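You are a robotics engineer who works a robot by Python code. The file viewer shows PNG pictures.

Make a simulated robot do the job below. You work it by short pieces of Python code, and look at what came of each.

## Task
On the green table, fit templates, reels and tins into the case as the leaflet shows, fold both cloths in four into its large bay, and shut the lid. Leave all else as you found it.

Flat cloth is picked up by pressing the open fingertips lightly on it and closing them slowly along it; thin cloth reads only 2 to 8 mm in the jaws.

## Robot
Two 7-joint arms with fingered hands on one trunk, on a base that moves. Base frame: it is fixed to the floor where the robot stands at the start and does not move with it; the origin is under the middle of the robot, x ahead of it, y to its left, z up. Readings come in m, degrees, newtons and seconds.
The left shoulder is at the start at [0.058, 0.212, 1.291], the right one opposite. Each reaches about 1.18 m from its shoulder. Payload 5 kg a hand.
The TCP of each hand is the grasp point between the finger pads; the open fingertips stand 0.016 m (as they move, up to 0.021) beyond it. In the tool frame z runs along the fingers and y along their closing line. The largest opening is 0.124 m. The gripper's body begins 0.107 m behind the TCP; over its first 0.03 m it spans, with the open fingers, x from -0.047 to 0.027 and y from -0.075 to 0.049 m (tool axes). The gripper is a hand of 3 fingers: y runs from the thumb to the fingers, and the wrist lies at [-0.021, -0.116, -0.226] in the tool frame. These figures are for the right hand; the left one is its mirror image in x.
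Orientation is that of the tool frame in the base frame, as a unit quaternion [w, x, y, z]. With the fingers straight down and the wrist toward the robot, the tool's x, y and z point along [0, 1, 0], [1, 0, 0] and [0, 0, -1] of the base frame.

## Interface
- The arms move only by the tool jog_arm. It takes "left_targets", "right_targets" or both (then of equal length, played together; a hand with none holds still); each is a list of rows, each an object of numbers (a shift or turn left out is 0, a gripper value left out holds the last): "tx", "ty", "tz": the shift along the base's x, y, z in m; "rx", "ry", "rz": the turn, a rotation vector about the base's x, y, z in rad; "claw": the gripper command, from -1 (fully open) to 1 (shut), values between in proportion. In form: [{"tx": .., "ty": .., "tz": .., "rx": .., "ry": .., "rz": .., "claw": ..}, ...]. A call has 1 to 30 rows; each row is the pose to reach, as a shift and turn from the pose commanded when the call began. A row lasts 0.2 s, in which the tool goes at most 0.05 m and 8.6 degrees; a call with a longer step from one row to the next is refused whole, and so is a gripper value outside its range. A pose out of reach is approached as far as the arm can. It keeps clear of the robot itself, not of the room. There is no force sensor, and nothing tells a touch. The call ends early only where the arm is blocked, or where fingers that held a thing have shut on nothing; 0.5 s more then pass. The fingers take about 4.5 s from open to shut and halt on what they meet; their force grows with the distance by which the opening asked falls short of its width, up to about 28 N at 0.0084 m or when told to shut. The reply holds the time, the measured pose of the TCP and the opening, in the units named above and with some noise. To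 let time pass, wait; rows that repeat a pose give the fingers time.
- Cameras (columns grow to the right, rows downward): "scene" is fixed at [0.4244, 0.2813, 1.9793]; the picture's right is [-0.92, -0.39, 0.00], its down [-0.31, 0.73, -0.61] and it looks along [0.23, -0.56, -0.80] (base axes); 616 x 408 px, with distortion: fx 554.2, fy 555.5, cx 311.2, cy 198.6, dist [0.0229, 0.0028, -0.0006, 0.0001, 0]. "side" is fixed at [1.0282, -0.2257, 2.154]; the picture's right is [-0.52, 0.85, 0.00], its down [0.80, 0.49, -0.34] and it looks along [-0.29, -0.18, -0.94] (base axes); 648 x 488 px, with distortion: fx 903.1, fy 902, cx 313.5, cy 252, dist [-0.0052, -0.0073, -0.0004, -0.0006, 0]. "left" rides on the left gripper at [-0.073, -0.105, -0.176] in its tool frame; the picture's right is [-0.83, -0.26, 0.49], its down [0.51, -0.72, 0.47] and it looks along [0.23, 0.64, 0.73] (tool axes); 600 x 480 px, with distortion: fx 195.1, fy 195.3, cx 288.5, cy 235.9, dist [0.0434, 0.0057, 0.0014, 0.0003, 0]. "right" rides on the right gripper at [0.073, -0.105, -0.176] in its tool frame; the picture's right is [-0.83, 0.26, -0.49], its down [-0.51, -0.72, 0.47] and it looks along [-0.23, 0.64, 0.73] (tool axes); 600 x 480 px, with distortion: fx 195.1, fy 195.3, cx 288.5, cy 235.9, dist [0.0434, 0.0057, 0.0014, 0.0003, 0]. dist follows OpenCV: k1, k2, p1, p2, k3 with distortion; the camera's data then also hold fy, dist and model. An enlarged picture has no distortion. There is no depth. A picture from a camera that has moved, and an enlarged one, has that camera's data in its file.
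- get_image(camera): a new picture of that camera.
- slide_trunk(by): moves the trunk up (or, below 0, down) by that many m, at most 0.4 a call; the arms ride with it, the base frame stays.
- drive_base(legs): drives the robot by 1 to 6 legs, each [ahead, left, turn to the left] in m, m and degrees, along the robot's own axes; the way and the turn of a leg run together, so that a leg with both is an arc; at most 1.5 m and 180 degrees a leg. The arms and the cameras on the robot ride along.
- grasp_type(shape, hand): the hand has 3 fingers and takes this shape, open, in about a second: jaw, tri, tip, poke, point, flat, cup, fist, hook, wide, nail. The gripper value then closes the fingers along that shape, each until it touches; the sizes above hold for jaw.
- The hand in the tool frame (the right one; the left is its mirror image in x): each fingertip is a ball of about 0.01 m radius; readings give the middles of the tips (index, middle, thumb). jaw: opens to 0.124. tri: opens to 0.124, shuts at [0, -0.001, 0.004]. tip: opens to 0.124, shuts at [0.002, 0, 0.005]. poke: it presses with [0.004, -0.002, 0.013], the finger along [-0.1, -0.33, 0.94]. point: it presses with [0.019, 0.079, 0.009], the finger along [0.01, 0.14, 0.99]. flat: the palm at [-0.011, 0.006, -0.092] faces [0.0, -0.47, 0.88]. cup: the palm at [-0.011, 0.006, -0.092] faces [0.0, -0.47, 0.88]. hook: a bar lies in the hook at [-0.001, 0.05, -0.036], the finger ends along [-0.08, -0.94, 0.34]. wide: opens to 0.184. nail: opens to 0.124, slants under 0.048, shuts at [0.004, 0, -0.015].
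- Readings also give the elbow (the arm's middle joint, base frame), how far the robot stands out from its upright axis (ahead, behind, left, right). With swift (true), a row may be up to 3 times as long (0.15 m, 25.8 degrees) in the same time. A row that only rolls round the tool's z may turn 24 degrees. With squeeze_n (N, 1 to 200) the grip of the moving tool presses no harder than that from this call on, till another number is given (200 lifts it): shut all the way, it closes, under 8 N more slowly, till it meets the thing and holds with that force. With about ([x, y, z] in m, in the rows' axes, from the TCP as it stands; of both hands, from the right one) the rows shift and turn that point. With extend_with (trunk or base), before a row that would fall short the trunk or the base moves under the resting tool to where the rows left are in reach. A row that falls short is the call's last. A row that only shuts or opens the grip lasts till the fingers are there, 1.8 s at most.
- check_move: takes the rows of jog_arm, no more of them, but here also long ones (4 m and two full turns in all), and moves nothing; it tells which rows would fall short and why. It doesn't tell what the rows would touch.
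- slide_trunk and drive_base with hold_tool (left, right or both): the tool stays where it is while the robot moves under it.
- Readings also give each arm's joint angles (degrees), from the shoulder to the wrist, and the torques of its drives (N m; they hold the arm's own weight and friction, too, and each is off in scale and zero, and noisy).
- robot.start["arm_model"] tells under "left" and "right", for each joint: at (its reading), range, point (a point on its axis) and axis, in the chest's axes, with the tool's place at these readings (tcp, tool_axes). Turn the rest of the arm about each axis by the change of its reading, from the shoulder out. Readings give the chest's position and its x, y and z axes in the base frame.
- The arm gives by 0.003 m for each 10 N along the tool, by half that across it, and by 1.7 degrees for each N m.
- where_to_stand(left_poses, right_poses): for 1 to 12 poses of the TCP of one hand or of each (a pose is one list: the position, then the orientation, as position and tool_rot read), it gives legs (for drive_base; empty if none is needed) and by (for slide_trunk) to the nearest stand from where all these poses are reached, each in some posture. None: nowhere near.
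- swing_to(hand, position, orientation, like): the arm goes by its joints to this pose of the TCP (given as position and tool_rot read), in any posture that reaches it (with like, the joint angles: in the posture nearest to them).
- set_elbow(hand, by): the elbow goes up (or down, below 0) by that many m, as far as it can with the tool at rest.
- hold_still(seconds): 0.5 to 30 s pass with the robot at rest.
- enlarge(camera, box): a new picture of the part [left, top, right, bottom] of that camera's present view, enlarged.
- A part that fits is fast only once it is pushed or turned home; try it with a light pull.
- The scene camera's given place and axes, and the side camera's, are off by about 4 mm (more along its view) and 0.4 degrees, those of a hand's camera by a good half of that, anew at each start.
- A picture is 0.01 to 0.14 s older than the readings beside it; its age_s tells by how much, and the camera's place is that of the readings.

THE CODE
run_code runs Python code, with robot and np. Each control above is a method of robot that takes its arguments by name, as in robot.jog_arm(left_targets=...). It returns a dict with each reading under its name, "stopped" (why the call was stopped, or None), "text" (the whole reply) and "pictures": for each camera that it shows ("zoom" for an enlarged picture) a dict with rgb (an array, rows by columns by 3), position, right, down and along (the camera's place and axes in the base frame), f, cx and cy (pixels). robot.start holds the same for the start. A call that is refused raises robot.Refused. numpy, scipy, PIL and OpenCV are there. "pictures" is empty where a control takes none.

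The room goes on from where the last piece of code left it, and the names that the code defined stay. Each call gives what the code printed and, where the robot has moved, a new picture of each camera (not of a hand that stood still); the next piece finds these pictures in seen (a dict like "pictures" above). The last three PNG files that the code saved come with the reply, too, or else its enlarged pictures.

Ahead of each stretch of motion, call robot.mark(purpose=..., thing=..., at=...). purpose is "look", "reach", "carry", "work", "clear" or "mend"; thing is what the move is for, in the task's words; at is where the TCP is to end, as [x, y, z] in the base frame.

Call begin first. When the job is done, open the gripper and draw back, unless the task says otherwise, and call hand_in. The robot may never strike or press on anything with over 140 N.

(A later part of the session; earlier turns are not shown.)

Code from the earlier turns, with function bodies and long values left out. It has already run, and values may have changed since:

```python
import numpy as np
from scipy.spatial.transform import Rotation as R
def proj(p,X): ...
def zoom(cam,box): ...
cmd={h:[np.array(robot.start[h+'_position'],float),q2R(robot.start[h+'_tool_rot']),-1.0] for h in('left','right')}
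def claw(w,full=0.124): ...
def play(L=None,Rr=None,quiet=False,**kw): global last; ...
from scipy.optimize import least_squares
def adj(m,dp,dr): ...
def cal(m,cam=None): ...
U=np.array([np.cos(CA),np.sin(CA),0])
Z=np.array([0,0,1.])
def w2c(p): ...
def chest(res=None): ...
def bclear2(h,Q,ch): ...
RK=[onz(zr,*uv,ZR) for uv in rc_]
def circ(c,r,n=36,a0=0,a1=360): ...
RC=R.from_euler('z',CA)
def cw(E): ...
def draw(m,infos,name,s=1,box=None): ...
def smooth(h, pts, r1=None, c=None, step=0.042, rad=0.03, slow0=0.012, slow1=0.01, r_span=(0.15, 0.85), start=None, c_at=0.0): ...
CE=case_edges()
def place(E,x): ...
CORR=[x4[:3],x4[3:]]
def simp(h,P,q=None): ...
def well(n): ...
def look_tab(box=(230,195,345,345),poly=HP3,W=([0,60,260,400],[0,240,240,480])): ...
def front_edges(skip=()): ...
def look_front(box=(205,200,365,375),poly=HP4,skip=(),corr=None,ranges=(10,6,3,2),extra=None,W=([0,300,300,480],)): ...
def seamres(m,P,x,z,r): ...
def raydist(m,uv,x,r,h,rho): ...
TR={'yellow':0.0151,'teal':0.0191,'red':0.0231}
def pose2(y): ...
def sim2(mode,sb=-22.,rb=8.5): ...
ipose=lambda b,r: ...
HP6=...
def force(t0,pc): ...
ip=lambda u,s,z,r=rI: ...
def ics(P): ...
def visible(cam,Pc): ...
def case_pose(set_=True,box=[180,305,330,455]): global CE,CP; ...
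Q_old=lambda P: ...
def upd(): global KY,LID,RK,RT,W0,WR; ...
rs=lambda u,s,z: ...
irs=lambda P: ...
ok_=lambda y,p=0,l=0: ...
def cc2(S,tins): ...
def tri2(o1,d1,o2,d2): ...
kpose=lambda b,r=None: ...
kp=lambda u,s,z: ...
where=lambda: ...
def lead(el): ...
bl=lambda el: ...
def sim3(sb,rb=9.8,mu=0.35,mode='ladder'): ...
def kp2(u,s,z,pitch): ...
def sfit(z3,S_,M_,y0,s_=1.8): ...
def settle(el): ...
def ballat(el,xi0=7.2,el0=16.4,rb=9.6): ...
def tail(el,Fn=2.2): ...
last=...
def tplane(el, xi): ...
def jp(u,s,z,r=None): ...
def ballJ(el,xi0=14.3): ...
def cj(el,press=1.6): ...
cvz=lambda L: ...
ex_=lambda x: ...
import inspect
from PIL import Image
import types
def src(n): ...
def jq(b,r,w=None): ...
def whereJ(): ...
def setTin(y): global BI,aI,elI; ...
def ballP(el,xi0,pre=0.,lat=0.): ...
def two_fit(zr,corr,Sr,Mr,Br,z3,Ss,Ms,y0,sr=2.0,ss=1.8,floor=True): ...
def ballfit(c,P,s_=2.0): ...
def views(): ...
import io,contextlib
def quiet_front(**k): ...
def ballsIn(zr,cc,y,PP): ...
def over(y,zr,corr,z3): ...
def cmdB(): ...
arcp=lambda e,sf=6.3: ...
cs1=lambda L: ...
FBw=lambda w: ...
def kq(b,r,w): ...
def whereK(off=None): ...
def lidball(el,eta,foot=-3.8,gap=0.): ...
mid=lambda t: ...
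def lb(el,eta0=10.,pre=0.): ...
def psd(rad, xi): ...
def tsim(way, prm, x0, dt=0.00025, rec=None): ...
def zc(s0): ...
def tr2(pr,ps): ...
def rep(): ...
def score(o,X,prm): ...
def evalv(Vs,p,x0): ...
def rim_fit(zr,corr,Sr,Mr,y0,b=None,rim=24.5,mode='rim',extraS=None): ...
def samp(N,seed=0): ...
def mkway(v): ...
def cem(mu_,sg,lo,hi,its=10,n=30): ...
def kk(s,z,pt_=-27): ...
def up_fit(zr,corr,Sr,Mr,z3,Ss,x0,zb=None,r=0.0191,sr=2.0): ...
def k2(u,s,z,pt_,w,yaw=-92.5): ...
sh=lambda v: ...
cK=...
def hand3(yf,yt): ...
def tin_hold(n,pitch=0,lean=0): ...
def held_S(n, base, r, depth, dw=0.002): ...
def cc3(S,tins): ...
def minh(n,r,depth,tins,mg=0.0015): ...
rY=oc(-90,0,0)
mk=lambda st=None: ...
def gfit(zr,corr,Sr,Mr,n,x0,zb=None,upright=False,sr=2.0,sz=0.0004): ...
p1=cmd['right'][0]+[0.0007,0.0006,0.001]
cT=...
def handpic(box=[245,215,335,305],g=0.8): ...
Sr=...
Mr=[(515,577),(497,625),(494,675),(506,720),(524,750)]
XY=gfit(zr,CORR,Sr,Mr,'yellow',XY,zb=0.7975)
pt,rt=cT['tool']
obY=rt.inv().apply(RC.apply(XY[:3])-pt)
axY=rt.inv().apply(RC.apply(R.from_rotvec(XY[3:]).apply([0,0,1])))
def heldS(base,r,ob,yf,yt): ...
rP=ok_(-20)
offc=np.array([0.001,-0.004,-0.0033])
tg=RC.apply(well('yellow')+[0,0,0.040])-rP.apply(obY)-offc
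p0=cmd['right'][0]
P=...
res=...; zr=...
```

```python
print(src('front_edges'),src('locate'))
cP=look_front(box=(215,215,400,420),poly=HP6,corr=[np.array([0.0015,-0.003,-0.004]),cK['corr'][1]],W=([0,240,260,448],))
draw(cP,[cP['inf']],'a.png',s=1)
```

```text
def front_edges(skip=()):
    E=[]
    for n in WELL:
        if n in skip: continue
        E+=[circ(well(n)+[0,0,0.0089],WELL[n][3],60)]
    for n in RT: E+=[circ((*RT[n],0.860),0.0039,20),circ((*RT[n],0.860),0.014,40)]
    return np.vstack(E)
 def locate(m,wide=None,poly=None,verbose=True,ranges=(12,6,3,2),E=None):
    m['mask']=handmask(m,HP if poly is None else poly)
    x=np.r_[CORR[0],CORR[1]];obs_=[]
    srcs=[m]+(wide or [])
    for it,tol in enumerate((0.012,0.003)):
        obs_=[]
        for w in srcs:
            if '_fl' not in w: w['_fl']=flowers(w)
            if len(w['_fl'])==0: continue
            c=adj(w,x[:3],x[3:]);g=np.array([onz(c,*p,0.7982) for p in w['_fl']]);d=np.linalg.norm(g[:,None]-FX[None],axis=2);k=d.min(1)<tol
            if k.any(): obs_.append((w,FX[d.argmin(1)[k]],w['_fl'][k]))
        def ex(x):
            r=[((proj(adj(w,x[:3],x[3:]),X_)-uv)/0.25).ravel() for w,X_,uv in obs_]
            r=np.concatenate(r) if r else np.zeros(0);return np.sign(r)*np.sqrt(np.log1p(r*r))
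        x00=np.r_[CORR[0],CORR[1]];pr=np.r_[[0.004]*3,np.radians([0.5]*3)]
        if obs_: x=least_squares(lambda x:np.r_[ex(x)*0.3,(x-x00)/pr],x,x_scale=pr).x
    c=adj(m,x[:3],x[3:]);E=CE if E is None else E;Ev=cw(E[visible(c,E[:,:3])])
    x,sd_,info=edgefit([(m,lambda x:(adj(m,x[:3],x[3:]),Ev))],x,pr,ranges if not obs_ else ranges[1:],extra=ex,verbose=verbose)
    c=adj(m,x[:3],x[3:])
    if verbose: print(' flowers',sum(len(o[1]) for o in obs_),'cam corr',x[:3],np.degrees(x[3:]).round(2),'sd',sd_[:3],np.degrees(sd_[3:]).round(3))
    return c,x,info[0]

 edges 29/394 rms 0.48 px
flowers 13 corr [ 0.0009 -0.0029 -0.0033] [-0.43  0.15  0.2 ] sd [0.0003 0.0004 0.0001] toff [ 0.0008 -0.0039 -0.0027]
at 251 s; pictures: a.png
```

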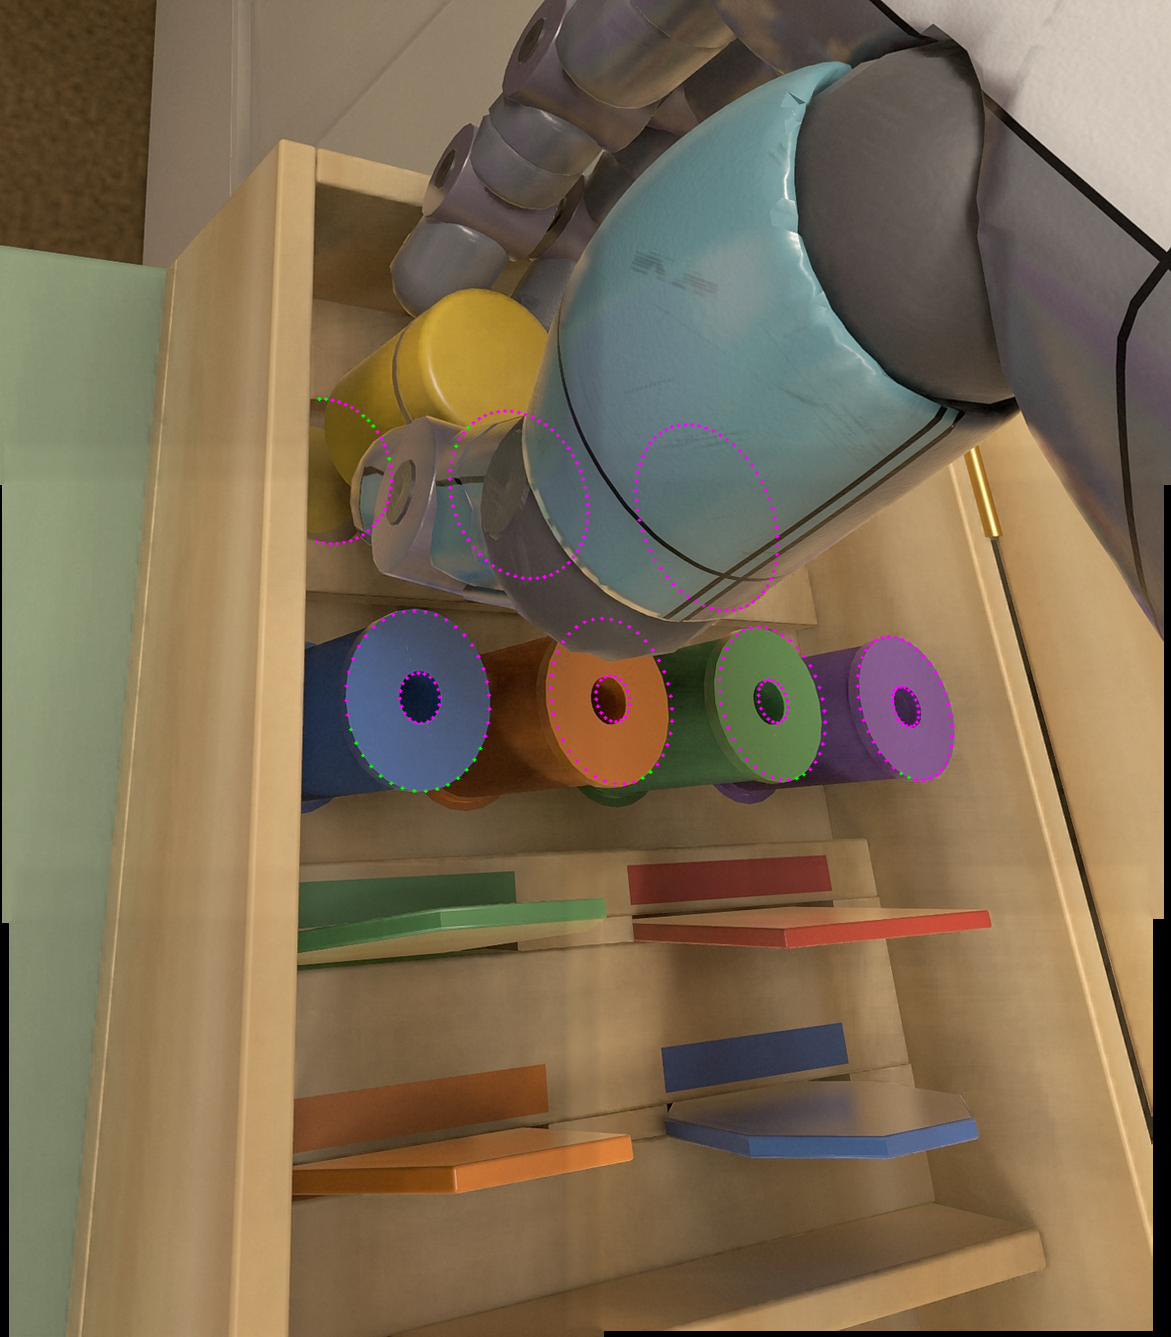

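```python
HP7=(np.array([(490,-400),(490,0),(410,130),(380,250),(380,310),(315,400),(315,470),(342,530),(365,585),(470,615),(520,615),(545,660),(620,672),(705,650),(1010,430),(1171,665),(1600,665),(1600,-400)],float)-[cP['cx'],cP['cy']])/cP['f']
print(CE.shape,front_edges().shape)
cP=look_front(box=(215,215,400,420),poly=HP7,corr=cP['corr'],W=([0,240,260,448],),extra=CE)
draw(cP,[cP['inf']],'a.png',s=1)
Sr=[(372,745),(379,700),(404,662),(462,614),(540,552),(590,519),(635,507),(690,518),(740,555),(762,584),(379,795),(403,836)];Mr=[(515,580),(498,627),(495,675),(506,718),(522,744)]
pt,rt=cP['tool'];xp=np.r_[w2c(pt+rt.apply(obY)),0.001,0.001];print('carried',irs(xp[:3]).round(1))
X1=gfit(zr,cP['corr'],Sr,Mr,'yellow',xp,zb=xp[2]);print(irs(X1[:3]).round(1))
X2=gfit(zr,cP['corr'],Sr,Mr,'yellow',xp);print(irs(X2[:3]).round(1))
```

```text
(756, 6) (420, 6)
 edges 493/976 rms 0.54 px
flowers 13 corr [ 0.0011 -0.0033 -0.0033] [-0.35  0.22  0.2 ] sd [0.0002 0.0001 0.0001] toff [ 0.0008 -0.0041 -0.003 ]
carried [  0.  109.5  38.3]
base [ 0.8581 -0.4433  0.8441] top leans (u,v) deg [0.7 0.5] rms 0.64
[ -0.4 111.1  38.4]
base [ 0.8577 -0.4427  0.8453] top leans (u,v) deg [0.5 0.6] rms 0.61
[ -0.8 111.6  39.6]
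at 251 s; pictures: a.png
```

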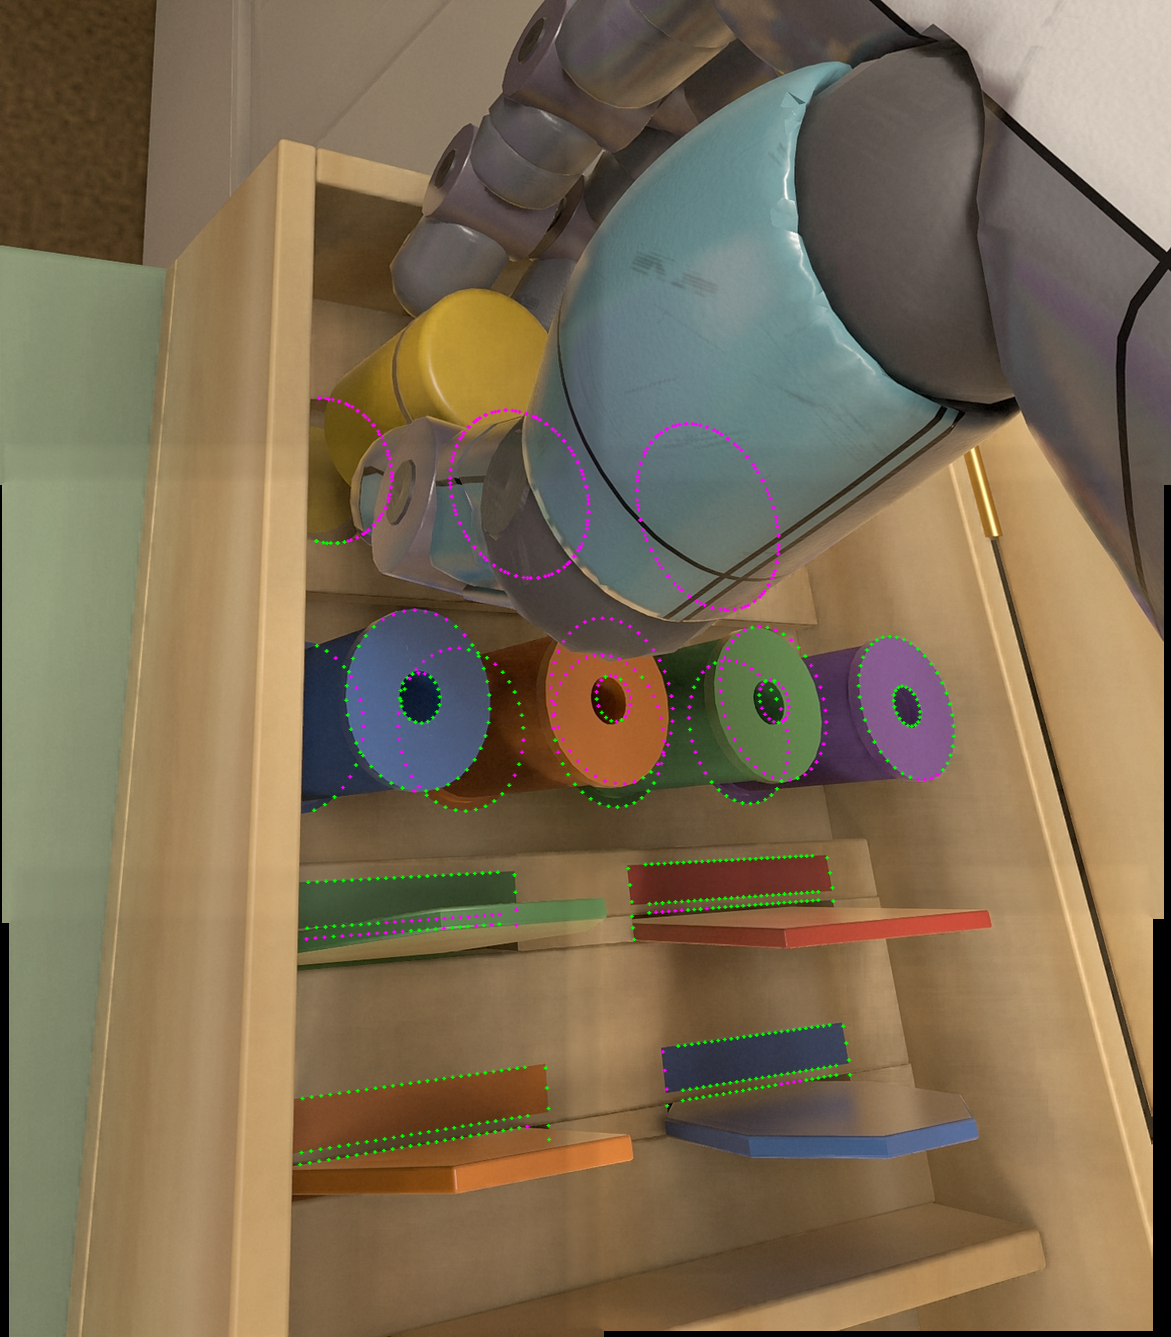

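```python
p0,r0,_=cmd['right'];pm_=np.array(last['right_position'])
P=[[sh([0.1,-0.1,-5]),r0,1.0],[sh([0.2,-0.2,-9]),r0,1.0],[sh([0.2,-0.2,-10.3]),r0,1.0]]
t0=np.array(last['right_joint torques'])
robot.mark(purpose='carry',thing='yellow tin',at=P[-1][0].tolist())
res=play(None,P);print(res['right_fingertips'],RK.inv().apply(RC.inv().apply(np.array(res['right_position'])-pm_))*1e3);force(t0,np.array(res['right_position']))
cP=look_front(box=(215,215,400,420),poly=HP7,corr=cP['corr'],W=([0,240,260,448],),extra=CE);zr=handpic()
```

```text
right pos [ 0.8839 -0.379   0.8722] err [ 0.0001 -0.0006 -0.0026] rot err [-0.2 -0.1 -0.2] open 0.021 elbow [0.3768, -0.3821, 1.306] q [89.8, 59.1, -109.9, 68.1, 63.5, -31.7, 51.2]
t 251.8 stopped None
[[0.0079, 0.0185, 0.0048], [-0.0163, 0.0182, 0.005], [0.0011, -0.0219, 0.0029]] [  0.1     -0.0015 -10.8   ]
force on hand (u,v,z) [ 0.7  0.8 -1.5] res [ 0.5 -0.1 -0.8 -0.1  0.1  0.   0. ]
 edges 471/967 rms 0.53 px
flowers 12 corr [ 0.0011 -0.0034 -0.0032] [-0.34  0.24  0.21] sd [0.0002 0.0001 0.0001] toff [ 0.0008 -0.0042 -0.0029]
at 252 s; pictures: scene, right, side, b.png
```

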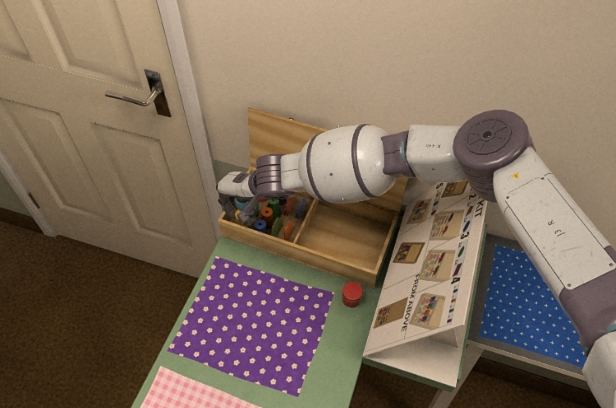

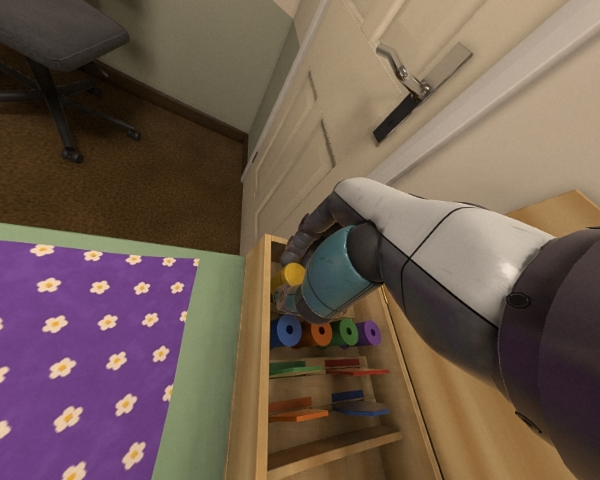

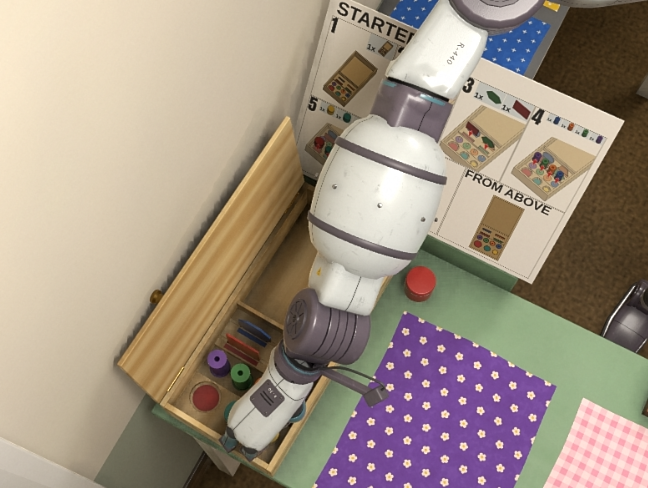

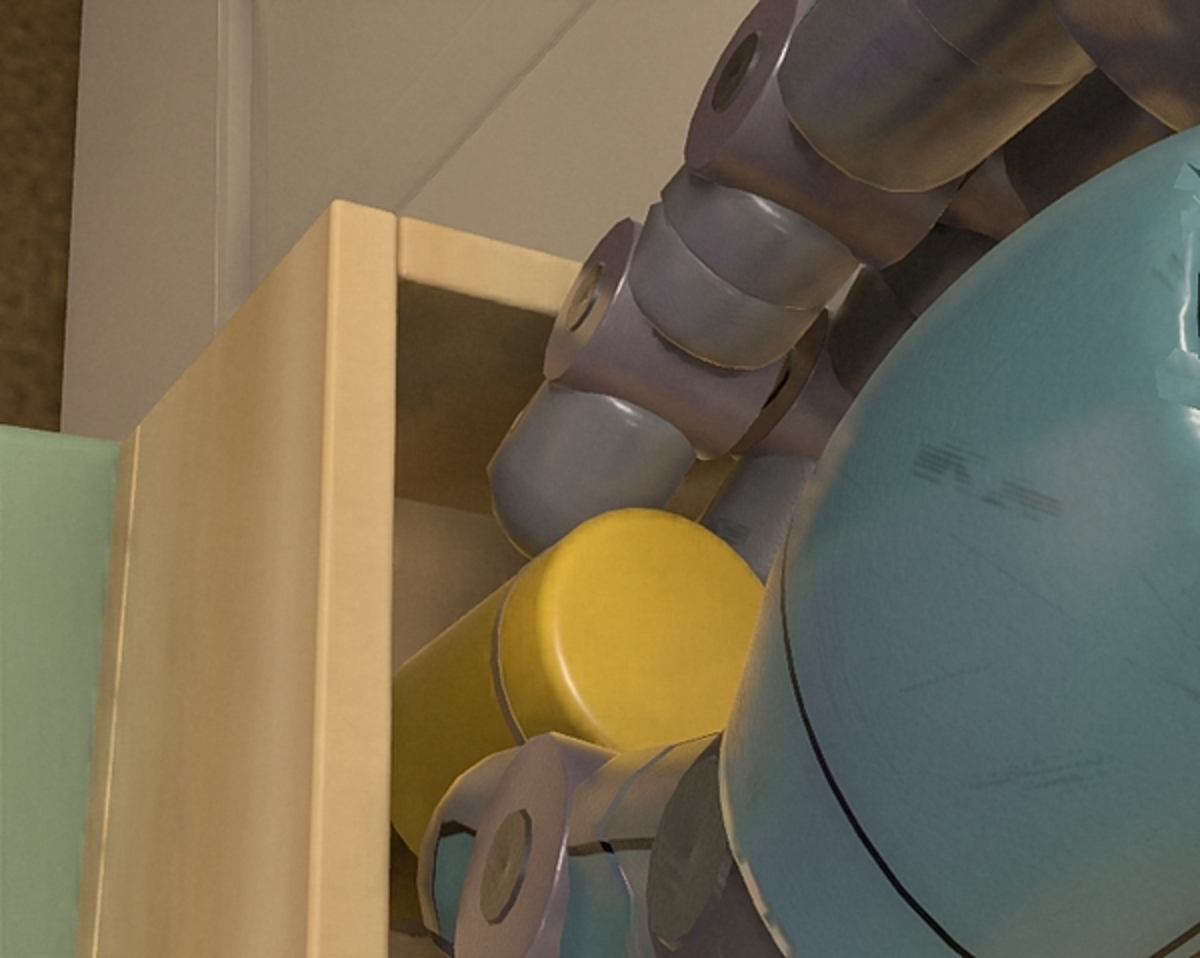

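```python
p0,r0,_=cmd['right']
robot.mark(purpose='clear',thing='yellow tin',at=(p0+[0,0,0.05]).tolist())
res=play(None,[[p0,r0,claw(0.029)]]);print(res['right_fingertips'])
zoom('right',[245,235,335,325]);zr=handpic([245,235,335,325])
```

```text
right pos [ 0.8839 -0.3791  0.8726] err [ 0.0001 -0.0007 -0.0022] rot err [-0.2 -0.1 -0.2] open 0.0287 elbow [0.3768, -0.3821, 1.306] q [89.8, 59.1, -109.9, 68.1, 63.5, -31.7, 51.2]
t 253.0 stopped None
[[0.0074, 0.0243, 0.0061], [-0.0162, 0.0243, 0.0044], [-0.0005, -0.0248, 0.0033]]
at 253 s; pictures: scene, right, side, b.png
```

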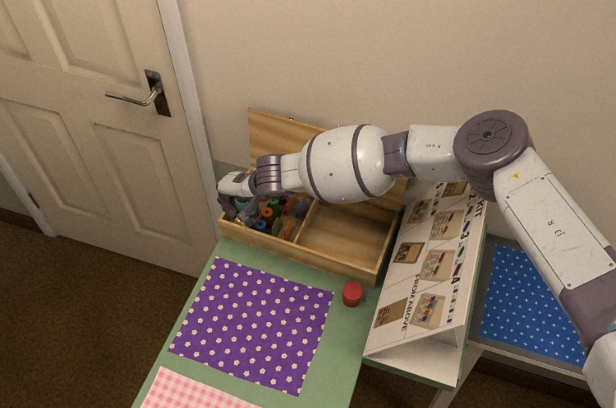

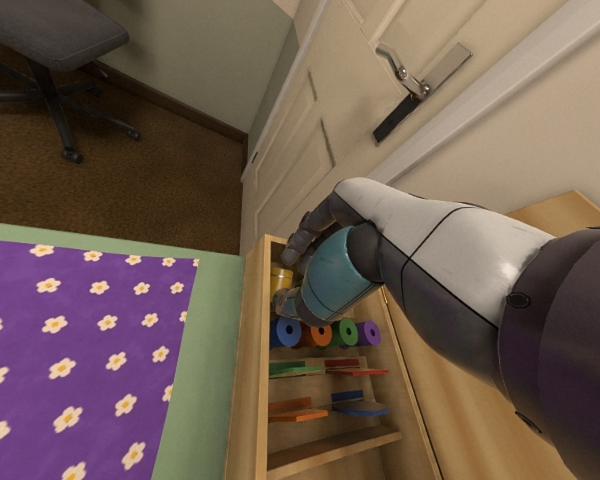

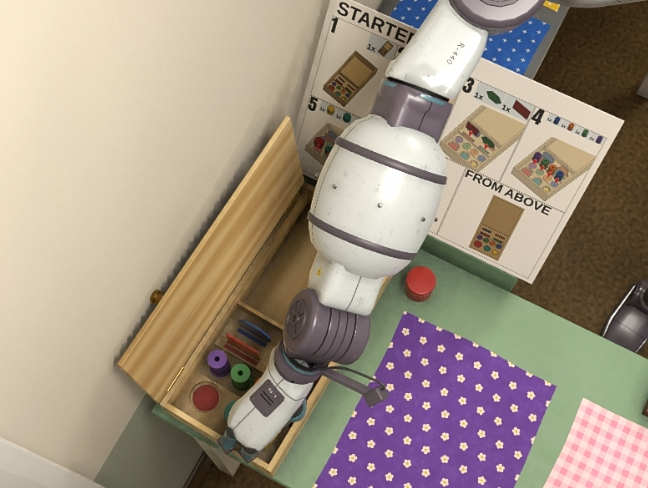

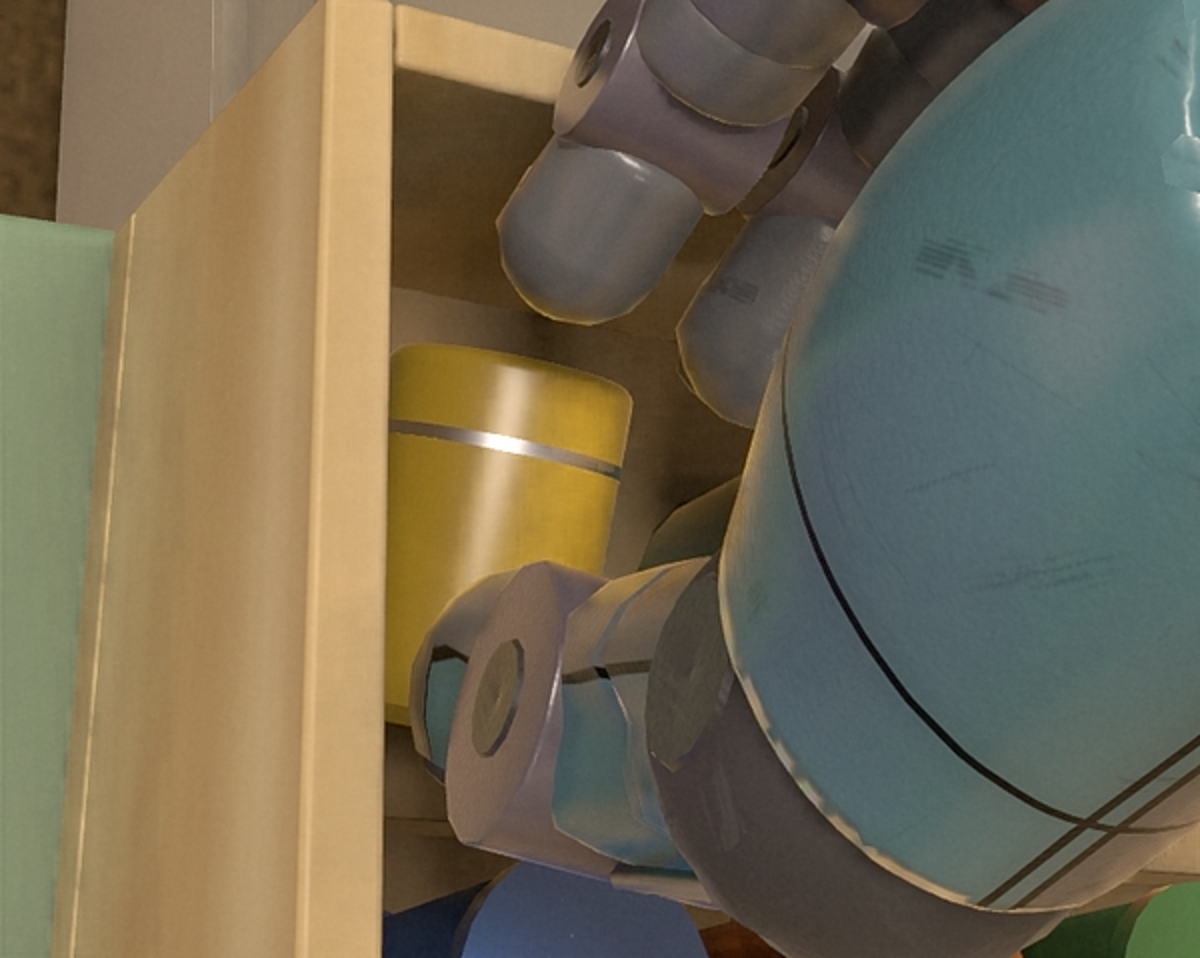

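```python
zr=handpic([245,235,335,325])
z3=cal(zoom('side',[225,400,305,460]),'side');Image.fromarray(z3['rgb']).resize((1166,878),Image.BICUBIC).save('a.png')
zc_=cal(zoom('scene',[215,170,295,225]),'scene');Image.fromarray(zc_['rgb']).resize((1232,816),Image.BICUBIC).save('c.png');print(zc_['rgb'].shape)
```

```text
(411, 616, 3)
at 253 s; pictures: b.png, a.png, c.png
```

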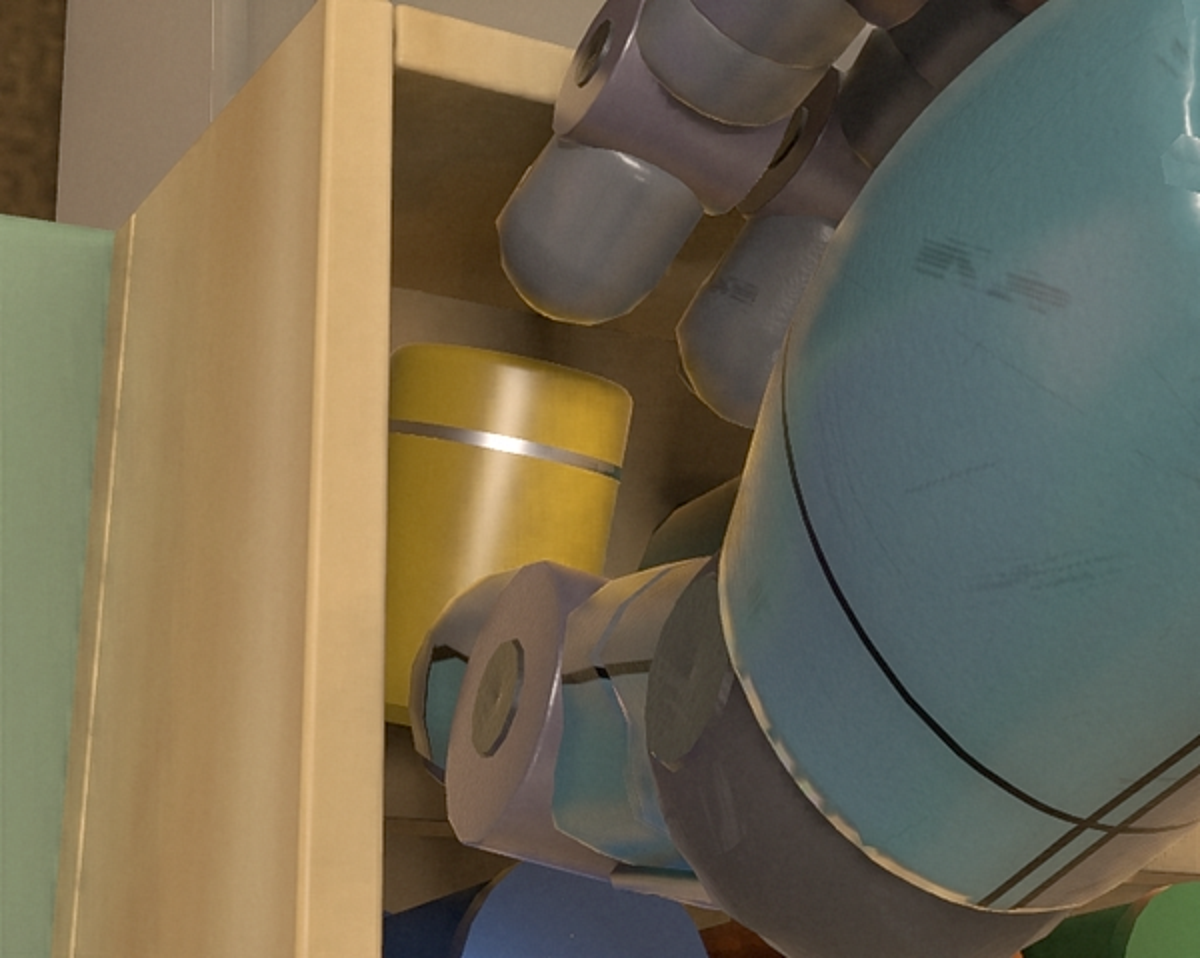

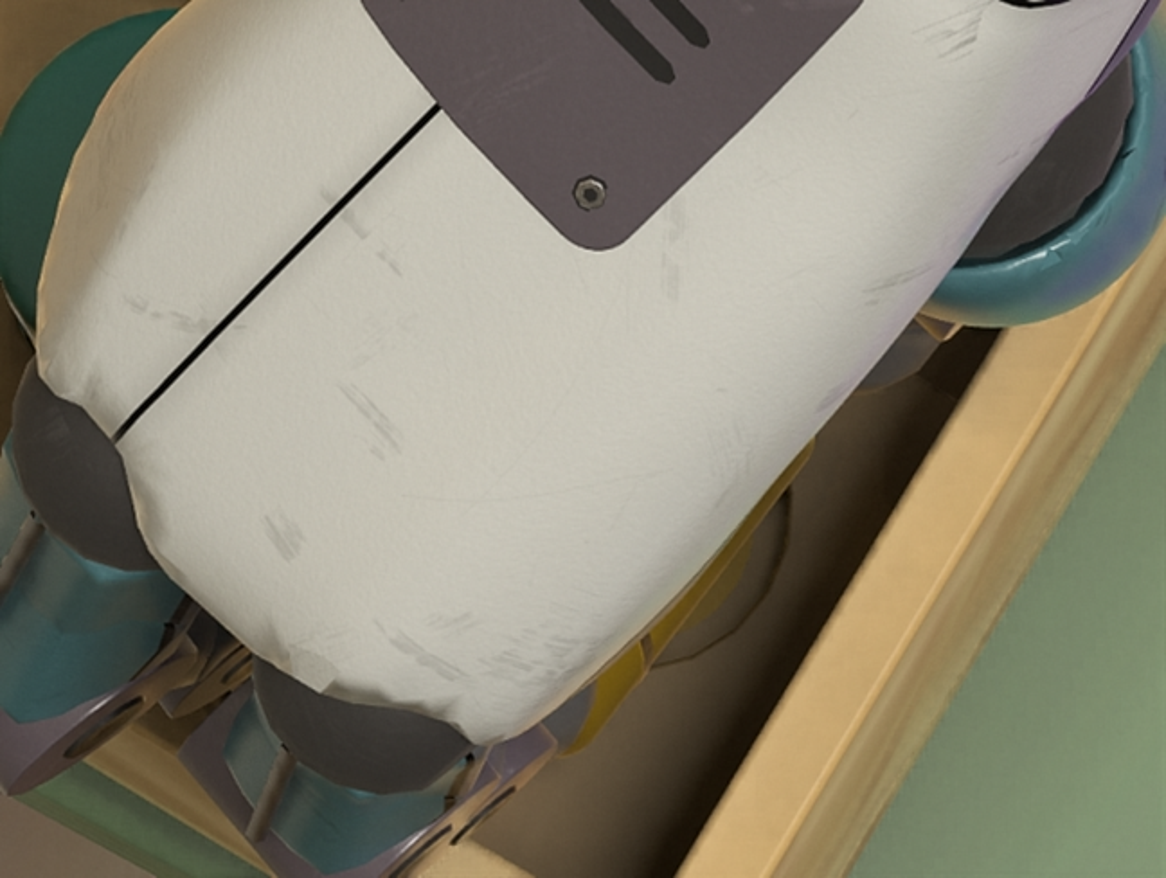

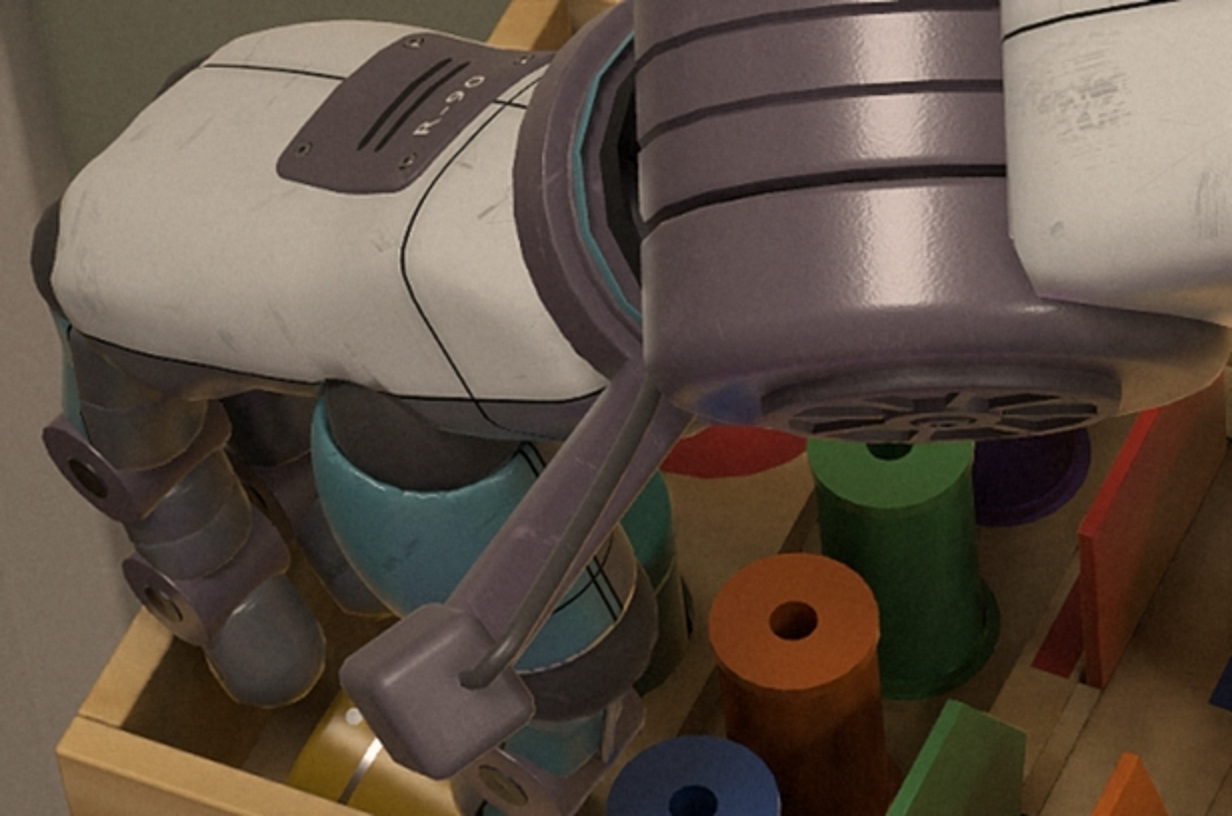

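```python
def lfit(n,views_,y0,extra=None):
    r=TR[n]
    def f(y):
        x=pose2(y);o=[]
        for c,S,M,B,s_ in views_:
            cv=lambda L:(np.array(L,float)+0.5)/s_-0.5
            if S: o.append(raydist(c,cv(S),x,r,0.042,0.002))
            if M: o.append(seamres(c,cv(M),x,0.0319,r+0.0003))
            if B: o.append(seamres(c,cv(B),x,0.003,r))
        if extra: o.append(extra(x))
        return np.concatenate(o)
    s=least_squares(f,y0,x_scale=np.r_[[0.001]*3,0.02,0.02],diff_step=1e-5);y=s.x;x=pose2(y);o_=irs(well(n))
    print('centre',(irs(y[:3])-o_).round(1),'base',(irs(x[:3])-o_).round(1),'az(case),el',(np.degrees(y[3:5])-[KY,0]).round(1),'rms',s.fun.std().round(2))
    for nm,z,r_ in(('base',0,r-0.0023),('chamfer',0.003,r),('lid',0.041,r-0.0006)):
        B=irs(place(circ((0,0,z),r_,72),x)[:,:3])-o_;print('  ',nm,'lowest',B[B[:,2].argmin()].round(1),'highest',B[B[:,2].argmax()].round(1))
    return y
c=adj(zr,*cP['corr'])
y0=np.r_[well('yellow')+[0.005,0,0.023],np.radians([-10,40])]
V=[(c,[(405,348),(440,343),(520,357),(600,378),(625,388),(632,405),(625,450),(613,520),(604,568)],[(398,427),(470,437),(540,452),(615,472)],[(392,707)],2.0),(z3,[(812,452),(760,520),(700,600),(625,695),(585,745)],[(645,650)],None,1.8)]
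YY=lfit('yellow',V,y0)
def overv(y,n,vs):
    r=TR[n];X=cw(place(np.vstack([circ((0,0,z),r_,60) for z,r_ in((0,r-0.0023),(0.003,r),(0.0319,r+0.0003),(0.040,r))]),pose2(y) if len(y)==5 else y))[:,:3]
    for (c,s_),nm in zip(vs,('b.png','a.png','c.png')): draw(c,[(proj(c,X),np.ones(len(X),bool))],nm,s=s_)
overv(YY,'yellow',[(c,2),(z3,1.8),(zc_,2)])
```

```text
Traceback (most recent call last):
  File "code219", line 13, in lfit
    s=least_squares(f,y0,x_scale=np.r_[[0.001]*3,0.02,0.02],diff_step=1e-5);y=s.x;x=pose2(y);o_=irs(well(n))
  File "code219", line 8, in f
    if S: o.append(raydist(c,cv(S),x,r,0.042,0.002))
                   ~~~~~~~^^^^^^^^^^^^^^^^^^^^^^^^^
  File "code123", line 5, in raydist
    D=RC.inv().apply(rays(m,uv));Q=R.from_rotvec(x[3:6]).inv();o=Q.apply(w2c(m['position'])-x[:3]);D=Q.apply(D)
                                                                         ~~~^^^^^^^^^^^^^^^
  File "code13", line 10, in w2c
    def w2c(p): p=np.array(p,float);return np.stack([p@U,p@V,p@Z],-1)
                                                         ~^~
ValueError: setting an array element with a sequence. The requested array has an inhomogeneous shape after 2 dimensions. The detected shape was (2, 5) + inhomogeneous part.
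at 253 s; pictures: none, as the robot has not moved
```

```python
VW=V;V=RC.apply([0,1,0]);print(U,V,Z)
import dis,builtins
def gl(code):
    s={i.argval for i in dis.get_instructions(code) if i.opname=='LOAD_GLOBAL'}
    for k in code.co_consts:
        if isinstance(k,types.CodeType): s|=gl(k)
    return s
use={}
for k,v in list(globals().items()):
    if inspect.isfunction(v) and v.__globals__ is globals():
        for n_ in gl(v.__code__):
            if len(n_)<=3 and n_ in globals() and not callable(globals()[n_]) and n_ not in('np','cv2','cmd'): use.setdefault(n_,[]).append(k)
for k,v in sorted(use.items()): print(k,v[:7])
YY=lfit('yellow',VW,y0)
def overv(y,n,vs):
    r=TR[n];X=cw(place(np.vstack([circ((0,0,z),r_,60) for z,r_ in((0,r-0.0023),(0.003,r),(0.0319,r+0.0003),(0.040,r))]),pose2(y) if len(y)==5 else y))[:,:3]
    for (c,s_),nm in zip(vs,('b.png','a.png','c.png')): draw(c,[(proj(c,X),np.ones(len(X),bool))],nm,s=s_)
overv(YY,'yellow',[(c,2),(z3,1.8),(zc_,2)])
```

```text
[0.998  0.0628 0.    ] [-0.0628  0.998   0.    ] [0. 0. 1.]
AM ['fk', 'ik_track', 'sim']
AMn ['bfk', 'bik', 'survey', 'evalseq', 'trace', 'simp', 'sweep']
A_ ['sz']
BC ['f']
BI ['tplane', 'ballJ', 'ballP']
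BOX ['visible']
C ['cal', 'call']
CA ['oc']
CE ['locate']
CE0 ['case_pose']
CH1 ['chb']
CP ['cs', 'case_pose', 'mouth', 'case_clear', 'ics', 'upd', 'setTin']
DK ['kk', 'k2']
E0 ['lb']
ETA ['tplane']
FA ['kpose']
FA0 ['kp2']
FB ['jp', 'jq', 'whereJ', 'cmdB']
FI ['ipose', 'ip']
FM ['fpose', 'bp']
FX ['locate', 'look_front']
GCT ['pick_tpl', 'clr_at']
GJ ['jaw_S']
GR ['reel_pose']
H ['mouth', 'insert']
HP ['locate']
HP2 ['look_reel', 'inhand']
HP6 ['quiet_front']
HS ['bsph']
HUE ['cmask']
H_b ['inhand']
KY ['ok_', 'lfit']
LA ['upd']
LID ['clear', 'bclear2', 'case_clear', 'cc2']
MC ['f']
MS ['f']
Msd ['sdL']
PB ['res_']
PIV ['cs', 'ics', 'Q_old']
PM ['res_']
PS ['res_']
PT ['res_']
PVb ['bl']
R0 ['ori']
RC ['sh', 'cw', 'orthov', 'tpl_pts', 'hold', 'goal', 'carry_tpl']
RE ['locate_rack']
RH ['reel_fit', 'case_clear', 'look_reel', 'check_reels', 'inhand']
RIM ['settle', 'sim_pivot', 'sim2', 'sim3']
RK ['sh', 'rs', 'where', 'upd', 'irs', 'kp', 'kp2']
RP ['reel_pose', 'reelE']
RT ['cc2', 'front_edges']
RT0 ['upd']
SC ['f']
SS ['f']
STR ['case_edges']
TH ['tpl_edges', 'tpl_pts', 'fE', 'tpose']
THh ['min_h', 'min_h2', 'cc2', 'pinch', 'held_S']
TIN ['pick_room']
TP ['dtpl', 'case_clear']
TPL ['pick_tpl']
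TR ['tin_grip', 'min_h2', 'pick_room', 'cc2', 'pinch', 'lieE', 'dtin']
U ['w2c', 'c2w', 'release_and_go']
UK ['kk']
V ['w2c', 'c2w']
VT ['tsim']
W0 ['sz']
WR ['rs', 'fit_pts', 'irs']
Z ['w2c', 'c2w']
ZF ['pin', 'well', 'case_clear', 'seat_reel', 'cc2']
ZP ['seat_reel']
ZS ['case_edges', 'mouth']
Zv ['sz']
aI ['ballJ', 'ballP']
az ['tinat']
c ['res_', 'tr2']
cC ['f']
cJ2 ['quiet_front']
cp ['rk']
dB ['cj']
dis ['gl']
elI ['tplane', 'ballJ', 'ballP']
f0 ['whereJ']
g ['cem']
hov ['mk']
idx ['resid']
io ['multi']
ks ['unpack', 'resid']
nF ['resid']
ndi ['flowers', 'col_centroid', 'cmask']
o ['rep']
obs ['resid']
ok ['rep']
p ['rep']
p0 ['sh', 'mk']
pM ['where', 'jq', 'whereJ', 'cmdB']
pN ['bp', 'ip', 'kp']
pri ['resid']
pt ['tr2']
rF ['bp']
rI ['ip']
rJ ['jp']
rK ['where', 'kpose', 'kp2', 'mid']
rM ['jq', 'whereJ', 'cmdB']
rT ['pick_tpl', 'carry_tpl', 'mid']
rY ['mk']
rng ['survey', 'evalseq']
rt ['tr2']
sc ['rep']
sig ['resid']
wJ ['jp', 'jq']
wK ['kk']
x0 ['zc']
z1 ['cvz']
z3 ['ex_', 'tr2', 'rim_fit']
zs ['f']
zz ['sdL']
centre [ 4.  -3.3 19.9] base [-14.6  -2.3  10.2] az(case),el [-3.2 27.5] rms 2.01
   base lowest [-8.7 -2.4 -1.1] highest [-20.5  -2.1  21.6]
   chamfer lowest [-5.  -2.6 -1.8] highest [-18.9  -2.3  25. ]
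   lid lowest [28.4 -4.4 16.3] highest [15.  -4.2 42. ]
at 253 s; pictures: b.png, a.png, c.png
```

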